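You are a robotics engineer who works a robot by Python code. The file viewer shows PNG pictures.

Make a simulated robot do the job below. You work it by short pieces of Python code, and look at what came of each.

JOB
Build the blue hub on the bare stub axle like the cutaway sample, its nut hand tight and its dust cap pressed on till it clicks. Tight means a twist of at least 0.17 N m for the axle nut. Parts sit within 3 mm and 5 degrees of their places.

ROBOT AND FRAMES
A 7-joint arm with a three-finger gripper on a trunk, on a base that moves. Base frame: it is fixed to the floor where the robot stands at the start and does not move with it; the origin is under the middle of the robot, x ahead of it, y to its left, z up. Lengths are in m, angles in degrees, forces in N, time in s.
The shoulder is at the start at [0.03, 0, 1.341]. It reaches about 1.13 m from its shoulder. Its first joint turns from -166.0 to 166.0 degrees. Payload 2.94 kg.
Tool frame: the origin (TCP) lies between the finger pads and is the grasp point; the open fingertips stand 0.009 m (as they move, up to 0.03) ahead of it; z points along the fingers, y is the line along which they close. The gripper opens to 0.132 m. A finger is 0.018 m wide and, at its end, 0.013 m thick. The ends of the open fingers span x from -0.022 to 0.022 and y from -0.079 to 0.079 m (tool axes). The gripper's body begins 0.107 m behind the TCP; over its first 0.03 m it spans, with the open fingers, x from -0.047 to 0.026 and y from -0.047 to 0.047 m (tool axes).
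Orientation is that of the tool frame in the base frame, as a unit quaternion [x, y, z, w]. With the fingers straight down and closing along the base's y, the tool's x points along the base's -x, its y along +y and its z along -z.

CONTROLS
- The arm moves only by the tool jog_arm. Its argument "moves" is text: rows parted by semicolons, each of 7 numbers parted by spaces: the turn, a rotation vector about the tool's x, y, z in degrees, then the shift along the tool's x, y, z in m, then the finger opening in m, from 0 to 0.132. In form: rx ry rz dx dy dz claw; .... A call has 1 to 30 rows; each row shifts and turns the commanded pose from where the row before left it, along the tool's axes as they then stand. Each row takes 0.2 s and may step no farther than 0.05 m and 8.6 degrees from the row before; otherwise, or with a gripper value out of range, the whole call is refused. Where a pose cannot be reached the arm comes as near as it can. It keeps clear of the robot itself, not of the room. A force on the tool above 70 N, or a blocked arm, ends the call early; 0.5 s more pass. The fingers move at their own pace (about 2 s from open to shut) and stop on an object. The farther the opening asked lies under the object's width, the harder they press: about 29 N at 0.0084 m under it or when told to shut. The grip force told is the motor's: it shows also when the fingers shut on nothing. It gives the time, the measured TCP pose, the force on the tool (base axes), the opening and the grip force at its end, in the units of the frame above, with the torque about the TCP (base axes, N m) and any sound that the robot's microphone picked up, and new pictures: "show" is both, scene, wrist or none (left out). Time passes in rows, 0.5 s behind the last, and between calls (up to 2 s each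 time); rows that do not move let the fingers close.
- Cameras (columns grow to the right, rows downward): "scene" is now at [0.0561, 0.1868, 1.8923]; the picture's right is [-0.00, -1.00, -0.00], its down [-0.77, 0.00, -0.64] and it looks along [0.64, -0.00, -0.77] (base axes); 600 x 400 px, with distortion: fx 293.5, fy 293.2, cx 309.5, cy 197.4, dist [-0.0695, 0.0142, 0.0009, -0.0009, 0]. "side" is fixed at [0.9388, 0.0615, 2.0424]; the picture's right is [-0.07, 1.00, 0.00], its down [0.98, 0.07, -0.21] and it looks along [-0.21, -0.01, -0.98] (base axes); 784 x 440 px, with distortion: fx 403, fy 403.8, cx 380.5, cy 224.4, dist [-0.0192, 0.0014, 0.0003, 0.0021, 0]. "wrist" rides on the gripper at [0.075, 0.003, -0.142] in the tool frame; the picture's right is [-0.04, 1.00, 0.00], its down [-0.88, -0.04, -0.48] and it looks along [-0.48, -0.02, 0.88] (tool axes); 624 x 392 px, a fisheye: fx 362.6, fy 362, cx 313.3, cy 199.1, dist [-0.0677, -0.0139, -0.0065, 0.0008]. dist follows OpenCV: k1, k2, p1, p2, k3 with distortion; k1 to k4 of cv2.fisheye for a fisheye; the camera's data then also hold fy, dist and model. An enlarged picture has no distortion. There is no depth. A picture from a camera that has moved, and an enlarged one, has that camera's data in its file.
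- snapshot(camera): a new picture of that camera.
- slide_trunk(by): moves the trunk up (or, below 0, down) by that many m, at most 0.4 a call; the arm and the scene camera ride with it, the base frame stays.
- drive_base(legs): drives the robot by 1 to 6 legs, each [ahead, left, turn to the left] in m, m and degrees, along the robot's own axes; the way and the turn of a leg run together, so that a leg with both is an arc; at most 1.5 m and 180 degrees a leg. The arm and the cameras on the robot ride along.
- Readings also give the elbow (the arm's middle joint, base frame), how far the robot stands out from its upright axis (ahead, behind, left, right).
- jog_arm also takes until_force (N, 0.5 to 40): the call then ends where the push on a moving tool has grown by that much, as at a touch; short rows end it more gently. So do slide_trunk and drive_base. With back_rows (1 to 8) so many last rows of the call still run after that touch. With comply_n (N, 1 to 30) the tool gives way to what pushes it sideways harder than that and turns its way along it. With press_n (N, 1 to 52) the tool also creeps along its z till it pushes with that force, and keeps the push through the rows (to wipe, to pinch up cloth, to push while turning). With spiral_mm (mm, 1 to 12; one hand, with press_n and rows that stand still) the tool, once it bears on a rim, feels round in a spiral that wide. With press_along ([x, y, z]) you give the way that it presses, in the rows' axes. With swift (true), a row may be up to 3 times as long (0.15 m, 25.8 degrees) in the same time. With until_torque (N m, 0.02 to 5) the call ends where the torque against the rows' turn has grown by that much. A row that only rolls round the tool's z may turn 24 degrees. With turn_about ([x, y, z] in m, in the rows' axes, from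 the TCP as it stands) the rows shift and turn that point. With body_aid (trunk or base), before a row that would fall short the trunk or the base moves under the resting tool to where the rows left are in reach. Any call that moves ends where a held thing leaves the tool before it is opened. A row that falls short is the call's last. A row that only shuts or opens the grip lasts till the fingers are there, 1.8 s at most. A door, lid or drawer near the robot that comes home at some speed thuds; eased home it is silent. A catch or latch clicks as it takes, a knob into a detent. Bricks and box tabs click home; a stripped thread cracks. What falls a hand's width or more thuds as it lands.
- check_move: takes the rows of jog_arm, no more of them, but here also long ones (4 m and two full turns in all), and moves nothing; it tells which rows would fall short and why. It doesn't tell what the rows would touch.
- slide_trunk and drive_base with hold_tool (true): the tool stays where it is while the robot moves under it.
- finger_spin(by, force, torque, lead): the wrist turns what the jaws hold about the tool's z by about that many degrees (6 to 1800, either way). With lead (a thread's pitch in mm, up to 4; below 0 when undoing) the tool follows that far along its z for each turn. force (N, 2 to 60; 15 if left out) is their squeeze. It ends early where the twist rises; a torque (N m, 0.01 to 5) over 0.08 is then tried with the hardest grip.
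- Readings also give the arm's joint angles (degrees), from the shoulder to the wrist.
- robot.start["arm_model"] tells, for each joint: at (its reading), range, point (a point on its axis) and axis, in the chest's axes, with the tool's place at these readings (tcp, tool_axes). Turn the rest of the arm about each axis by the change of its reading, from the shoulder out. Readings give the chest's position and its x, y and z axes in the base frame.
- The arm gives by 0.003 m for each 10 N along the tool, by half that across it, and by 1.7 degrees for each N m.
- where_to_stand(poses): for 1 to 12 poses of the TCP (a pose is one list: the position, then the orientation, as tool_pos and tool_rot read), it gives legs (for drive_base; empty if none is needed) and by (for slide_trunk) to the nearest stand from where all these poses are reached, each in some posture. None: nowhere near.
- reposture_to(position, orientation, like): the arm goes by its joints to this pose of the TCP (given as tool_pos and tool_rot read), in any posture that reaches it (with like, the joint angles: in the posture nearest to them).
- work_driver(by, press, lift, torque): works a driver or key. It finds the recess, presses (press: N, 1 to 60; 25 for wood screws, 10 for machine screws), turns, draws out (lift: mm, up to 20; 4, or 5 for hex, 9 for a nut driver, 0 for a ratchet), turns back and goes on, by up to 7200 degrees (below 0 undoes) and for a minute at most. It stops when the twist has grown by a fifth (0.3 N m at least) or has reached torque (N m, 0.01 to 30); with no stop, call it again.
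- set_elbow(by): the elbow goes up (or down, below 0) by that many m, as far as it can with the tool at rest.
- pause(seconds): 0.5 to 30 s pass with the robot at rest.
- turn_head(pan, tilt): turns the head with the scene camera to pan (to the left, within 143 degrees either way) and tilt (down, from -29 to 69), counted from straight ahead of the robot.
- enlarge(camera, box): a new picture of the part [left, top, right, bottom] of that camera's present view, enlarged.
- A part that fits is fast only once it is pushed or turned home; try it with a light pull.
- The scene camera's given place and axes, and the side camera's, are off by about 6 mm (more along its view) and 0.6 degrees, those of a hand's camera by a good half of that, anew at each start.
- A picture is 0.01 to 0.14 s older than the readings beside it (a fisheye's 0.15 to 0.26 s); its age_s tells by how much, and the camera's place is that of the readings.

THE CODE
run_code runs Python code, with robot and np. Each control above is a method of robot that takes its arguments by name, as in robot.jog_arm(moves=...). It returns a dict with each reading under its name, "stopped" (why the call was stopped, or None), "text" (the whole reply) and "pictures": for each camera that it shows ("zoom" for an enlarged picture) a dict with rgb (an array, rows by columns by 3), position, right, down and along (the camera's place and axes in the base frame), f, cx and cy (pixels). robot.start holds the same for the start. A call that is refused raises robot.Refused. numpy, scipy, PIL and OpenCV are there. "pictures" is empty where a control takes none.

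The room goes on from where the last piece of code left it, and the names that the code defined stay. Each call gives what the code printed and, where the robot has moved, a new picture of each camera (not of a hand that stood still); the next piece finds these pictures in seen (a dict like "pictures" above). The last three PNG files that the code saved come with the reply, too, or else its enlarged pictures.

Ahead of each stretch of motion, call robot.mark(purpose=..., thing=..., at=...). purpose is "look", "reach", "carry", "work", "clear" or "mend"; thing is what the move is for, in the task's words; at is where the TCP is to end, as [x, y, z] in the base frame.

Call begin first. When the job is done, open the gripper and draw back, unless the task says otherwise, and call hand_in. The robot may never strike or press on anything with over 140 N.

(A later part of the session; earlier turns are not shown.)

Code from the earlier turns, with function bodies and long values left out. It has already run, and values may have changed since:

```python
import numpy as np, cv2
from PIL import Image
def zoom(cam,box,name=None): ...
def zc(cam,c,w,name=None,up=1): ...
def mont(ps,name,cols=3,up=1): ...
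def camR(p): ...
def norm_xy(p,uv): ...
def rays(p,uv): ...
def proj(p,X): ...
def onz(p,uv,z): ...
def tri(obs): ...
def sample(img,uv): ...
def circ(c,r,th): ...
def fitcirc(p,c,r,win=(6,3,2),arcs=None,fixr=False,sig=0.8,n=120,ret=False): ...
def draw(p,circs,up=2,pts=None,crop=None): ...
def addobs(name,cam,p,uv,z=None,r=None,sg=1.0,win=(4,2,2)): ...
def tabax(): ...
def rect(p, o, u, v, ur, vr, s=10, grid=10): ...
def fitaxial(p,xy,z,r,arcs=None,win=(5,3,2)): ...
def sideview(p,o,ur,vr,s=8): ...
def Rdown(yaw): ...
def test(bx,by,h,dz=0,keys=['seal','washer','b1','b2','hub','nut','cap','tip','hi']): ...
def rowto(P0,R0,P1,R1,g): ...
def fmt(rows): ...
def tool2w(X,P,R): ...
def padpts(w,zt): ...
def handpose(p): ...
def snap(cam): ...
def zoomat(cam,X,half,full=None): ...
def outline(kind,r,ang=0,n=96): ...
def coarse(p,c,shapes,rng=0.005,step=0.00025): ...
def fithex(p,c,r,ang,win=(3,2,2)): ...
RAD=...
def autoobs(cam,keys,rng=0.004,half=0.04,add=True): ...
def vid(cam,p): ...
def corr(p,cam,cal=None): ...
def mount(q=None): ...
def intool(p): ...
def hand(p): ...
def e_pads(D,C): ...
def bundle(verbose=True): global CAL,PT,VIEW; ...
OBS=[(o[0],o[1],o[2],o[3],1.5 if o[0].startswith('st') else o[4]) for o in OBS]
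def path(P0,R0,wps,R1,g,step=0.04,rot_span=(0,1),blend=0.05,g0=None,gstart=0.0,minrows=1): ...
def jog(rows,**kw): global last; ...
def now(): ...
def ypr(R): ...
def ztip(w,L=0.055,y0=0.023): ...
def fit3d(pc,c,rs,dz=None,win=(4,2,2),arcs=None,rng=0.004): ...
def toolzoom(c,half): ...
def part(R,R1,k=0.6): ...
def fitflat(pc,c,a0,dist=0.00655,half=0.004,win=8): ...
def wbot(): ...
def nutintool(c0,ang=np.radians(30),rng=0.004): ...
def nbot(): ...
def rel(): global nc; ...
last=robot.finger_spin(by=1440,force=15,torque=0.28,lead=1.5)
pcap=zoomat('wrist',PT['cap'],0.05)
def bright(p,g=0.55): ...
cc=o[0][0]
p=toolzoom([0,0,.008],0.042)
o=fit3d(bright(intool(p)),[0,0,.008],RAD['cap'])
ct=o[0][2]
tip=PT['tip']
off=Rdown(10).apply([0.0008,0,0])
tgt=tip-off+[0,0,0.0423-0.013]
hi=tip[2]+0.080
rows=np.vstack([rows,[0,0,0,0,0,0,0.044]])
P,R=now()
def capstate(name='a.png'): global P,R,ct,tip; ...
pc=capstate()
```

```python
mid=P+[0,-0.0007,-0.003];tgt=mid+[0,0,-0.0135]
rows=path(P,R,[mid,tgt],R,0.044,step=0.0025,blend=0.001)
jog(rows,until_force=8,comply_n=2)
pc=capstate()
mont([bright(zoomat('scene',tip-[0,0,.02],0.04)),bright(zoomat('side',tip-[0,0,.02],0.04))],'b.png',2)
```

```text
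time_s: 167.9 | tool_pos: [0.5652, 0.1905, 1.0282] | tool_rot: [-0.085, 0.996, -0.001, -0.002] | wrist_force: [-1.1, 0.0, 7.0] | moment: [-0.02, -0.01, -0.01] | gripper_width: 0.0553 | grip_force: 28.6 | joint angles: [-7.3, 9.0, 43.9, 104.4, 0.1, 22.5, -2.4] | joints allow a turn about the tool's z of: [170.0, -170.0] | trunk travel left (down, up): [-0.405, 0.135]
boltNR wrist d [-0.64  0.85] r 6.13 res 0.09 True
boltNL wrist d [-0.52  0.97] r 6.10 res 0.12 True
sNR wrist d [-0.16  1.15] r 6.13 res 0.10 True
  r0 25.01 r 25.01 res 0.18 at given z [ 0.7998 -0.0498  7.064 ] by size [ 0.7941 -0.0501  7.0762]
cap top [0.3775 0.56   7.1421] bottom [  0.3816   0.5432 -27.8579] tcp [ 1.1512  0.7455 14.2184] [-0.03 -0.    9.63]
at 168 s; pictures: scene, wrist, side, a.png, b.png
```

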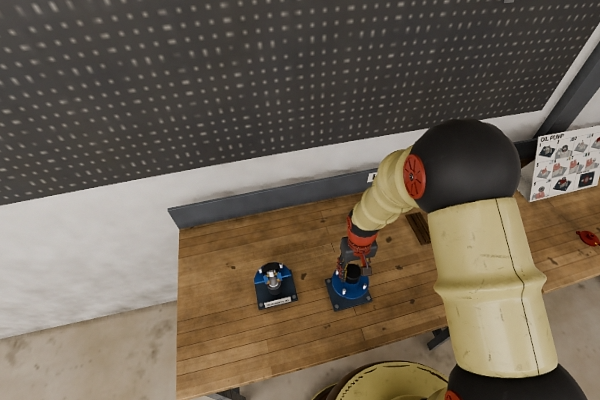

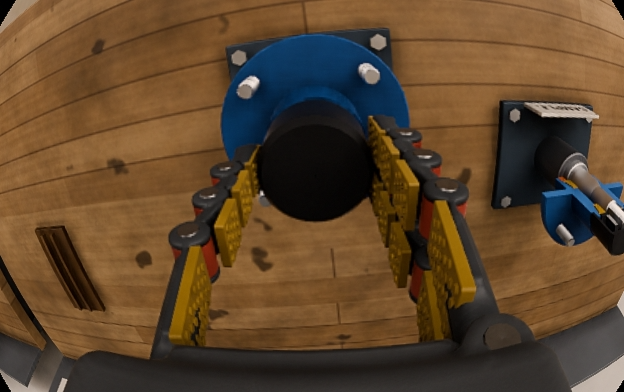

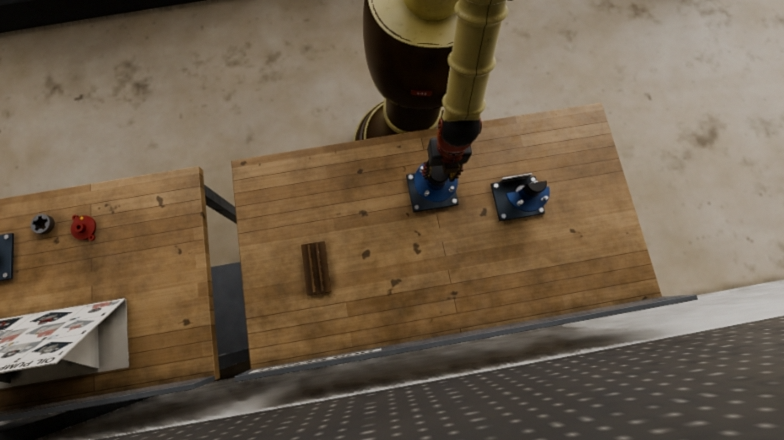

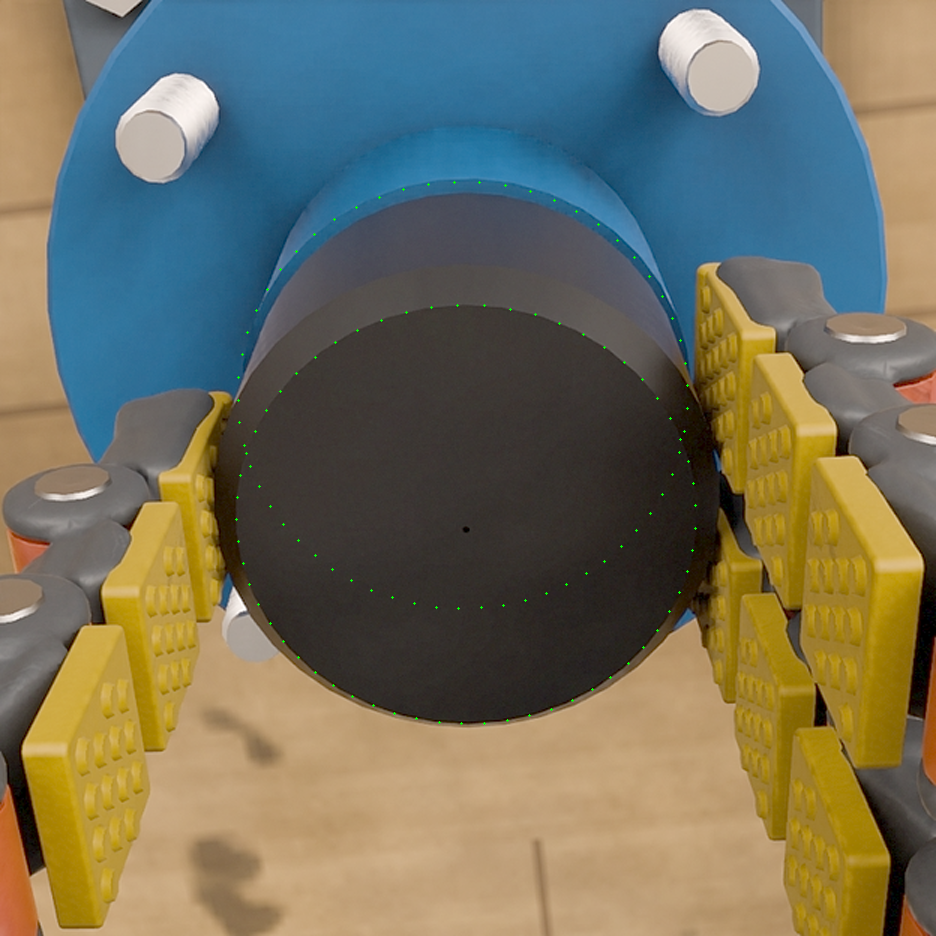

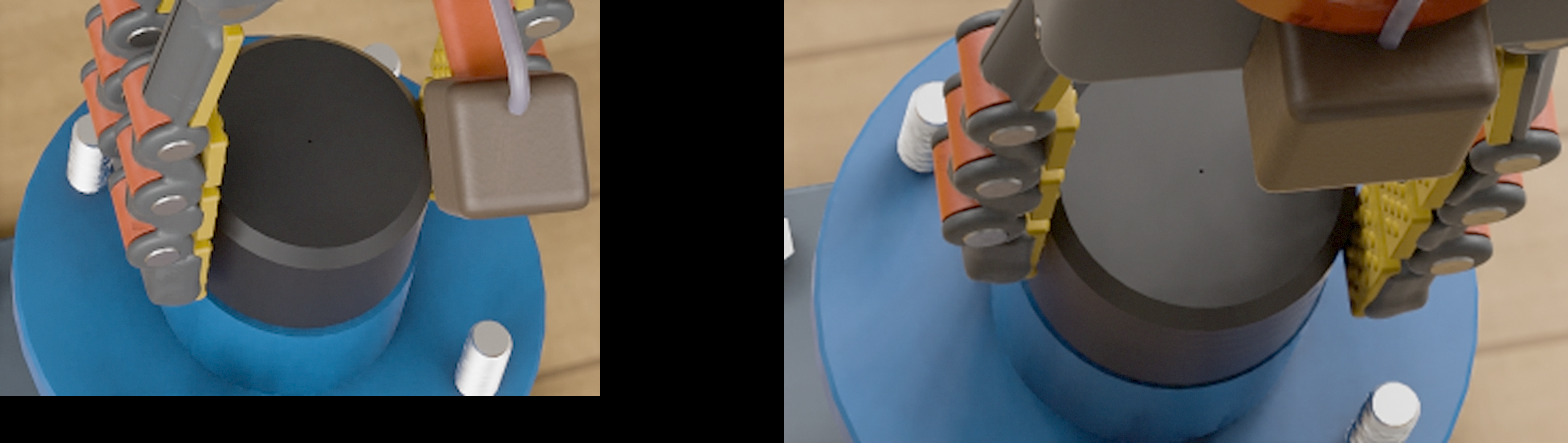

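```python
robot.mark(purpose='work',thing='dust cap',at=[float(v) for v in P-[0,0,0.001]])
jog([[0,0,0,0,0,0,0.044]]*6,press_n=26)
print(last.keys())
pc=capstate()
```

```text
time_s: 169.3 | tool_pos: [0.5649, 0.1907, 1.0281] | tool_rot: [-0.085, 0.996, 0.0, -0.003] | wrist_force: [-8.1, -0.4, 26.2] | mean force: [-6.36, -0.58, 22.28] | moment: [-0.01, 0.22, 0.02] | gripper_width: 0.0553 | grip_force: 28.4 | joint angles: [-7.3, 9.8, 43.8, 103.6, 0.2, 23.0, -2.6] | joints allow a turn about the tool's z of: [170.0, -170.0] | trunk travel left (down, up): [-0.405, 0.135] | heard: snap
dict_keys(['stopped', 'text', 'time_s', 'tool_pos', 'tool_rot', 'wrist_force', 'mean force', 'moment', 'gripper_width', 'grip_force', 'joint angles', 'elbow', "joints allow a turn about the tool's z of", 'trunk travel left (down, up)', 'robot x, y, heading', 'stands out', 'chest position', 'chest axes', 'head pan, tilt', 'heard', 'pictures'])
boltNR wrist d [ 0.69 -1.27] r 6.13 res 0.10 True
boltNL wrist d [ 0.54 -1.11] r 6.11 res 0.09 True
sNR wrist d [ 0.48 -1.07] r 6.12 res 0.09 True
  r0 25.01 r 25.10 res 0.15 at given z [0.8871 0.0173 7.0762] by size [1.1238 0.0277 6.5657]
cap top [0.0909 0.5129 6.4403] bottom [ -0.0526   0.4891 -28.5594] tcp [ 1.2301  0.6804 13.0012] [0.   0.24 9.75]
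at 169 s; pictures: scene, wrist, side, a.png
```

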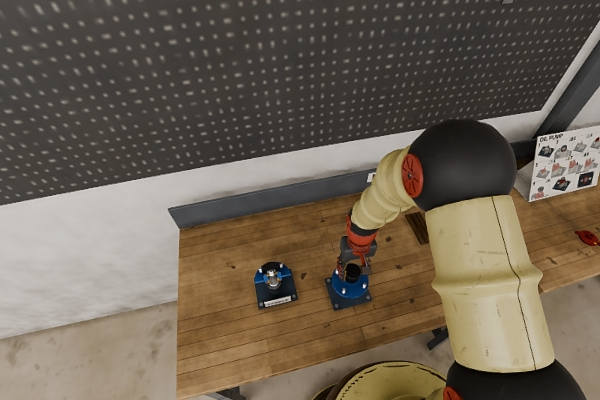

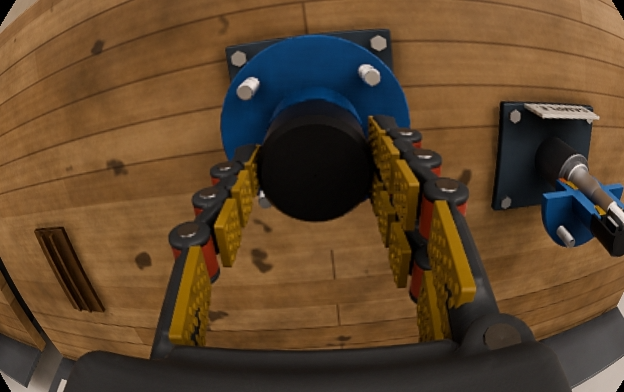

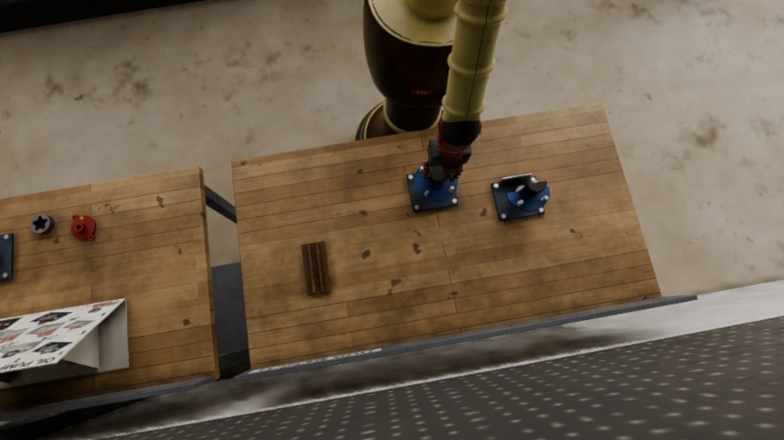

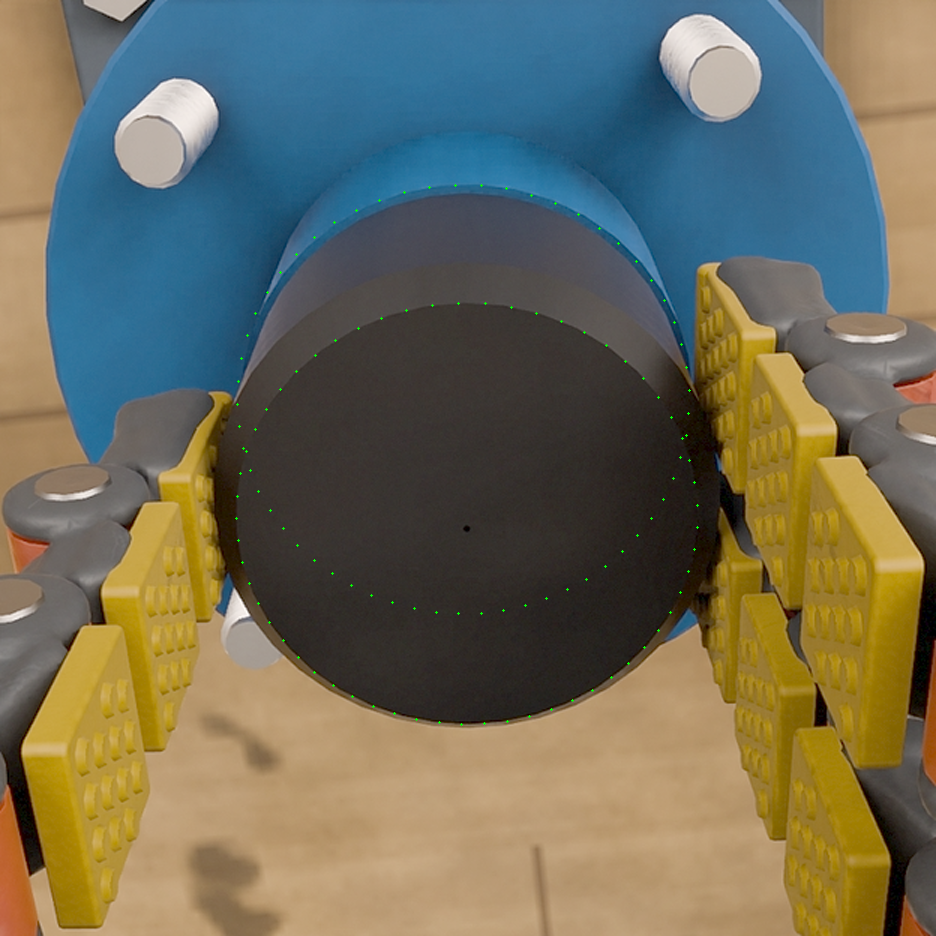

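```python
jog([[0,0,0,0.0003,0,-0.0025,0.044]])
fz=last['wrist_force'][2]
if fz>0:
    d=(fz+4.0)*0.00028
    jog([[0,0,0,0.0002,0,-d/2,0.044]]*2+[[0,0,0,0,0,0,0.044]]*3)
pc=capstate()
```

```text
time_s: 169.8 | tool_pos: [0.565, 0.1907, 1.0281] | tool_rot: [-0.085, 0.996, 0.0, -0.003] | wrist_force: [-7.9, -0.4, 20.6] | moment: [-0.04, 0.25, 0.04] | gripper_width: 0.0553 | grip_force: 28.8 | joint angles: [-7.3, 9.7, 43.8, 103.7, 0.2, 23.1, -2.6] | joints allow a turn about the tool's z of: [170.0, -170.0] | trunk travel left (down, up): [-0.405, 0.135]
time_s: 170.9 | tool_pos: [0.5649, 0.1907, 1.0281] | tool_rot: [-0.085, 0.996, 0.001, -0.004] | wrist_force: [-1.6, 0.4, 1.8] | mean force: [-1.89, 0.25, 1.78] | moment: [-0.01, 0.11, 0.04] | gripper_width: 0.0553 | grip_force: 28.5 | joint angles: [-7.3, 9.2, 43.9, 104.3, 0.2, 22.7, -2.6] | joints allow a turn about the tool's z of: [170.0, -170.0] | trunk travel left (down, up): [-0.405, 0.135]
boltNR wrist d [ 0.61 -1.25] r 6.13 res 0.10 True
boltNL wrist d [ 0.49 -1.08] r 6.12 res 0.10 True
sNR wrist d [ 0.38 -1.11] r 6.11 res 0.14 True
  r0 25.01 r 25.03 res 0.14 at given z [1.1719 0.0251 6.5657] by size [1.2226 0.0273 6.4562]
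cap top [-0.0516  0.5007  6.5764] bottom [ -0.1955   0.4786 -28.4233] tcp [ 1.1846  0.6845 13.0274] [0.   0.24 9.73]
at 171 s; pictures: scene, wrist, side, a.png
```

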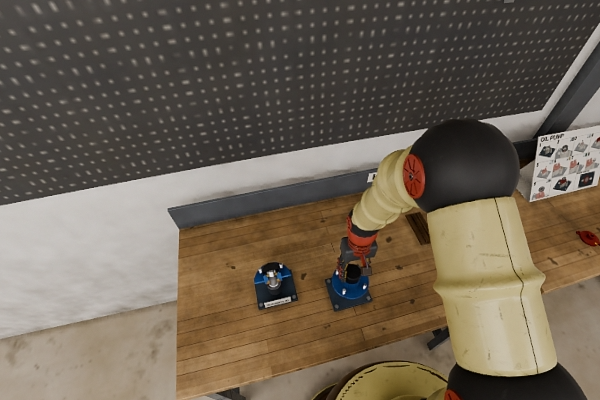

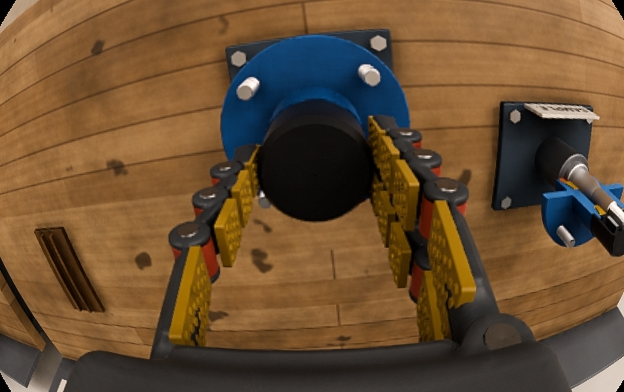

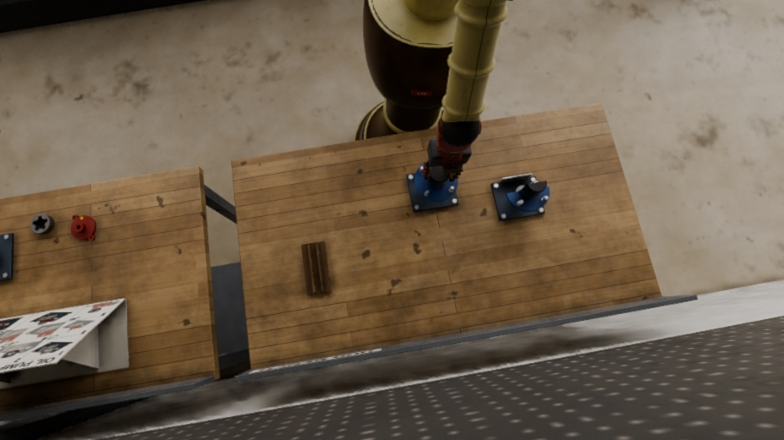

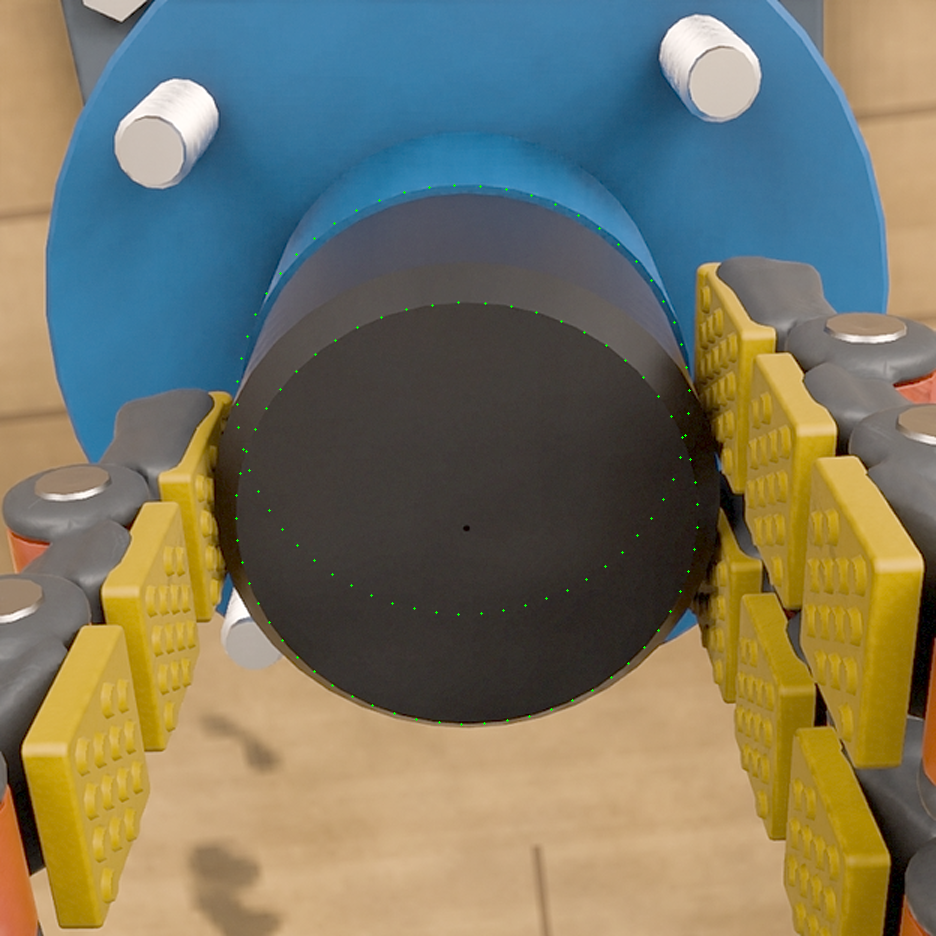

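```python
jog([[0,0,0,0,0,-0.0022,0.044]]+[[0,0,0,0,0,0,0.044]]*3)
pc=capstate()
```

```text
time_s: 171.8 | tool_pos: [0.5648, 0.1907, 1.0281] | tool_rot: [-0.085, 0.996, 0.001, -0.004] | wrist_force: [0.0, -0.6, -3.4] | mean force: [-0.24, 0.02, -4.26] | moment: [-0.03, 0.03, 0.04] | gripper_width: 0.0553 | grip_force: 29.1 | joint angles: [-7.3, 9.0, 44.0, 104.5, 0.3, 22.6, -2.6] | joints allow a turn about the tool's z of: [170.0, -170.0] | trunk travel left (down, up): [-0.405, 0.135]
boltNR wrist d [ 0.63 -1.16] r 6.13 res 0.10 True
boltNL wrist d [ 0.48 -1.02] r 6.11 res 0.09 True
sNR wrist d [ 0.47 -0.93] r 6.12 res 0.14 True
  r0 25.01 r 25.02 res 0.15 at given z [1.2019 0.0326 6.4562] by size [1.2093 0.0329 6.4401]
cap top [-0.0437  0.5105  6.5466] bottom [ -0.1602   0.4956 -28.4532] tcp [ 1.1752  0.6853 12.9826] [0.01 0.19 9.74]
at 172 s; pictures: scene, wrist, side, a.png
```

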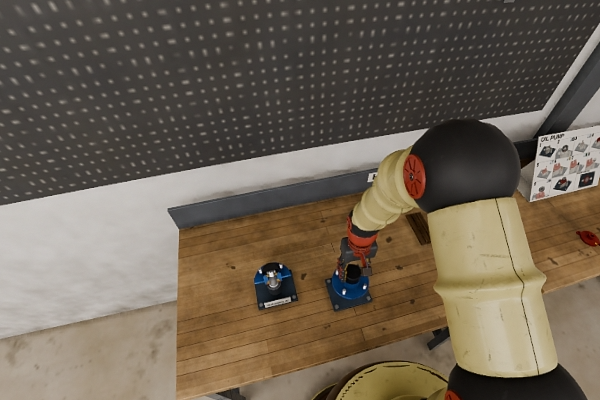

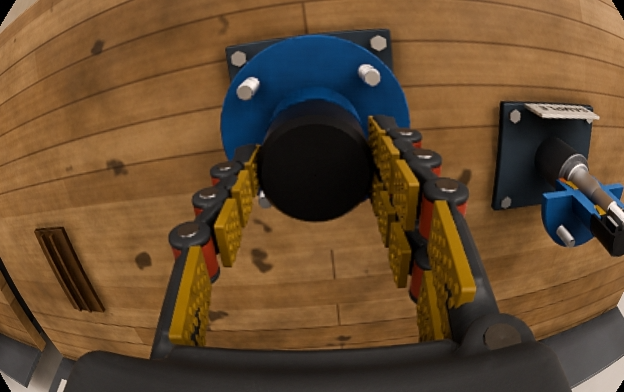

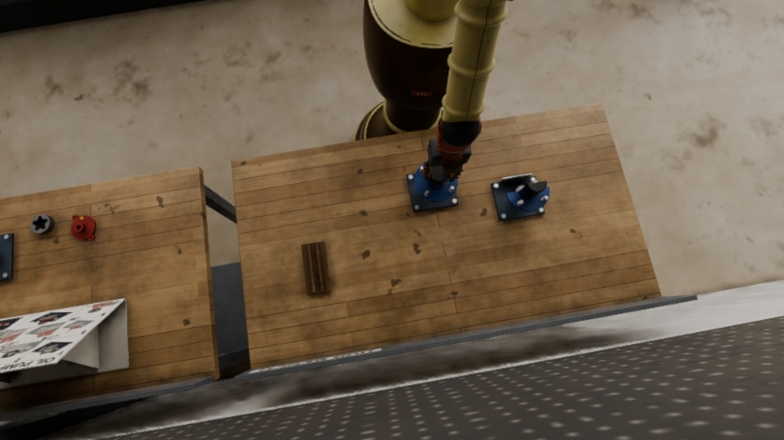

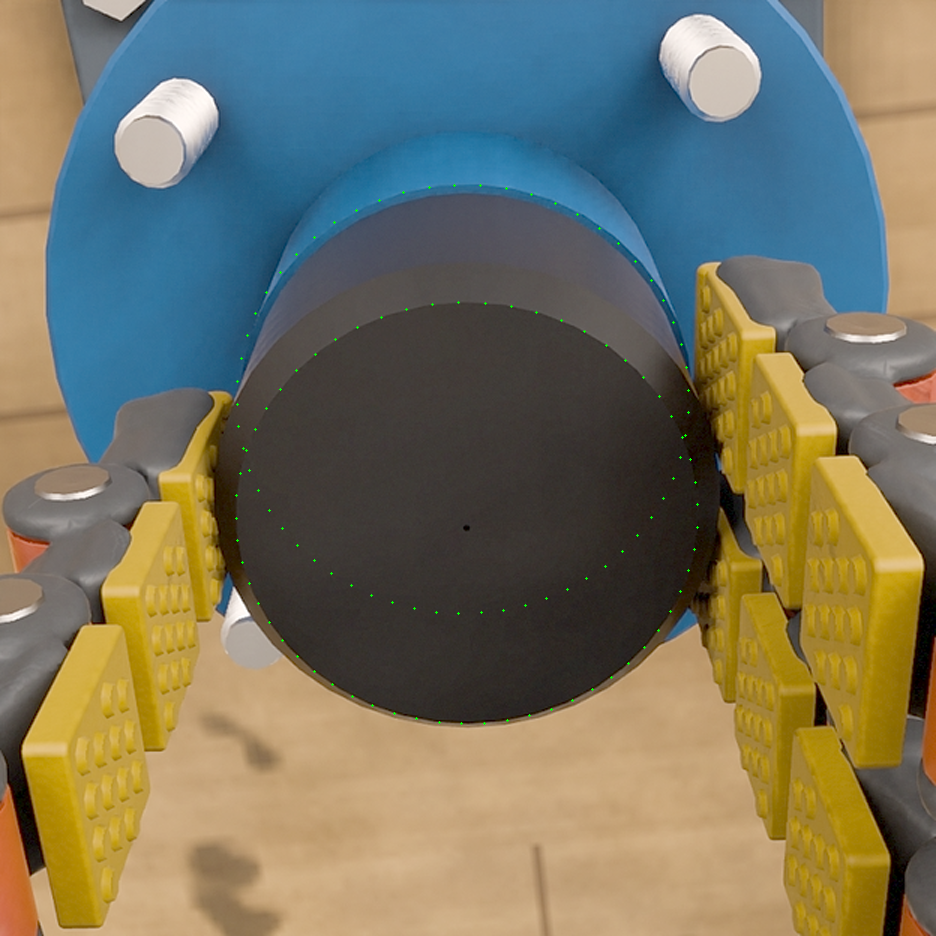

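```python
tgt=P+[-0.02,-0.10,0.15]
robot.mark(purpose='clear',thing='dust cap',at=[float(v) for v in tgt])
rows=np.vstack([[0,0,0,0,0,0,0.072],path(P,R,[P+[0,0,0.09],tgt],R,0.11,step=0.04,blend=0.04)])
jog(rows)
mont([bright(zoomat('scene',tip-[0,0,.05],0.08),.8),bright(zoomat('side',tip-[0,0,.05],0.08),.8)],'a.png',2)
zoom('side',[220,90,680,380],'b.png')
Image.fromarray(draw(bright(zoomat('wrist',tip-[0,0,.05],0.09),.7),[],1.5)).save('c.png')
```

```text
time_s: 175.3 | tool_pos: [0.5454, 0.0919, 1.1778] | tool_rot: [-0.087, 0.996, 0.003, 0.0] | wrist_force: [0.2, -1.1, -0.6] | moment: [0.01, 0.0, 0.01] | gripper_width: 0.1105 | grip_force: 0.0 | joint angles: [6.1, -6.0, 34.8, 111.5, 0.5, 39.6, -16.3] | joints allow a turn about the tool's z of: [180.0, -150.0] | trunk travel left (down, up): [-0.405, 0.135]
at 175 s; pictures: scene, wrist, side, a.png, b.png, c.png
```

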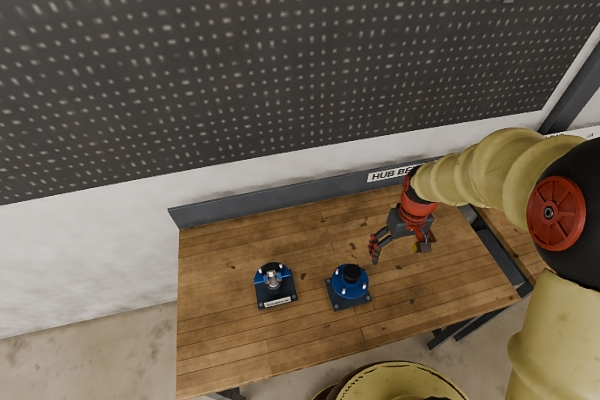

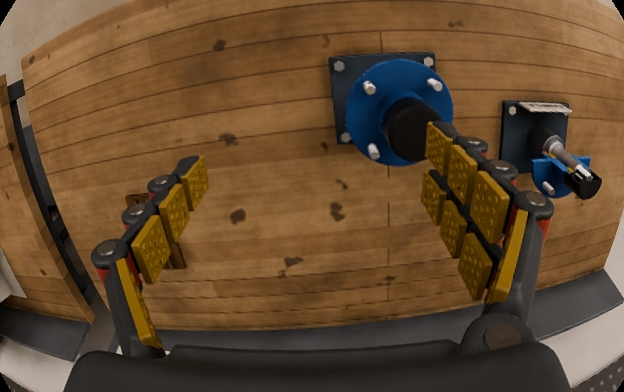

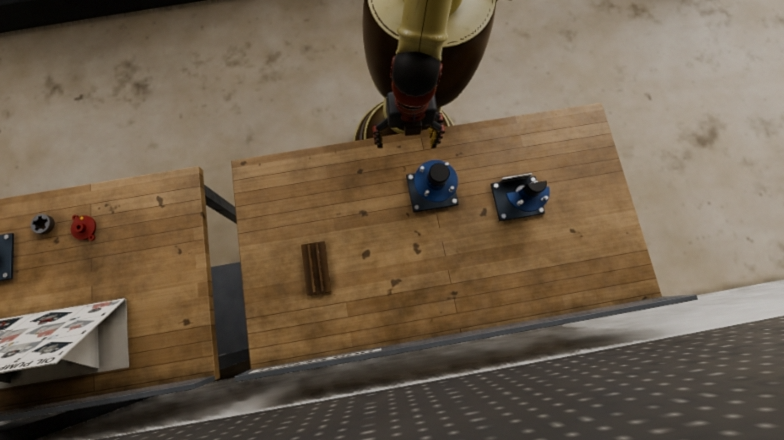

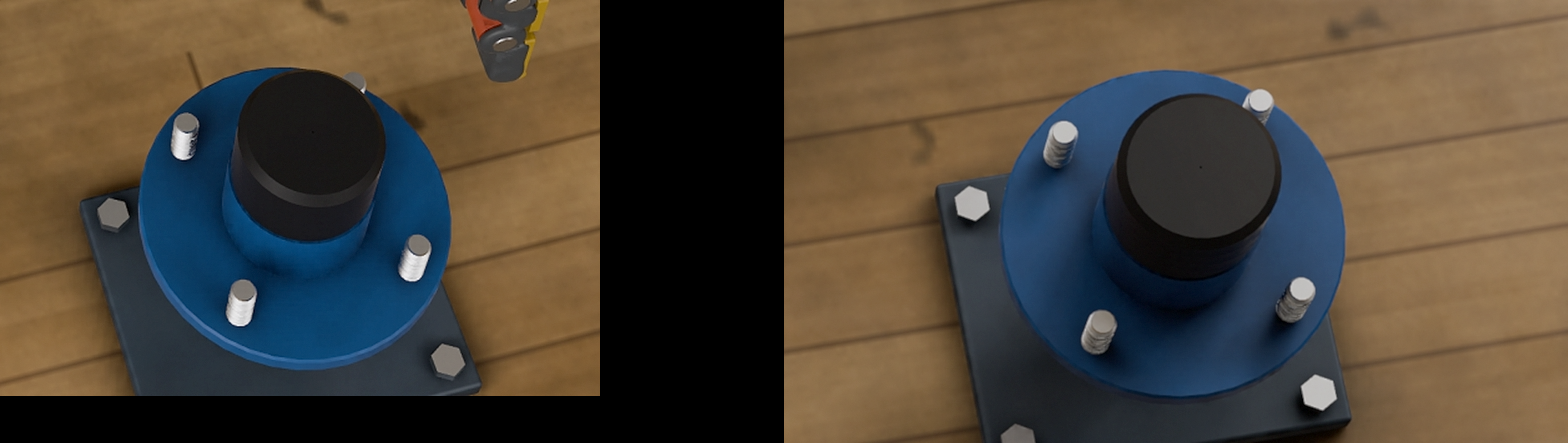

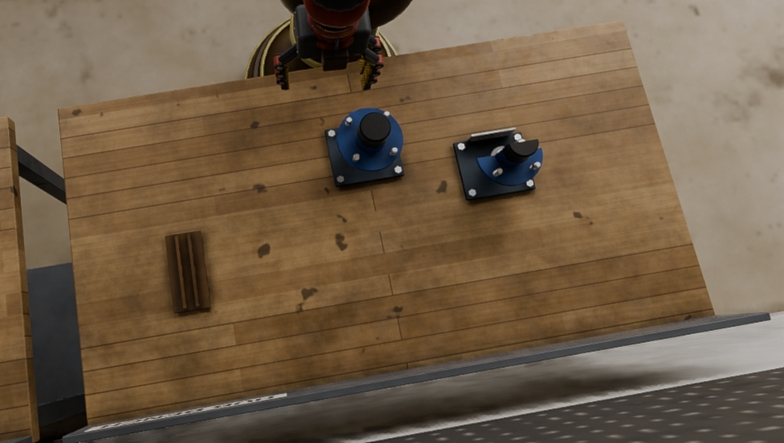

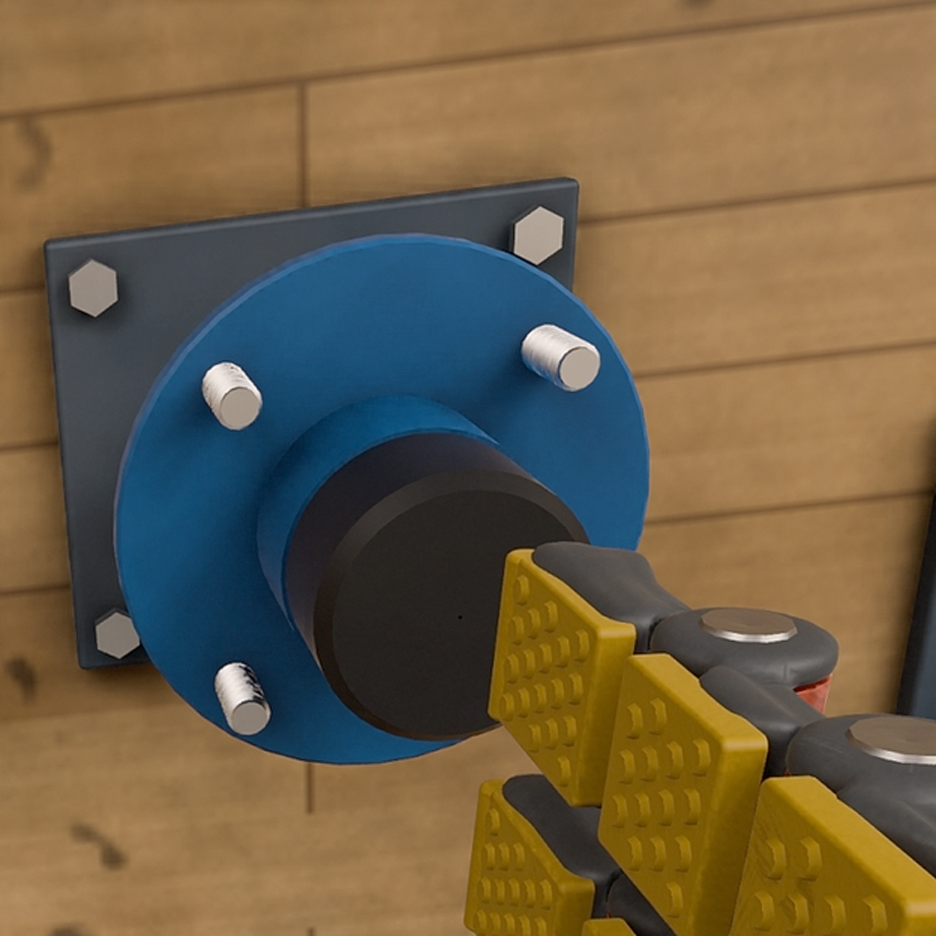

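Request:
hand_in()

```text
Handed in.
```

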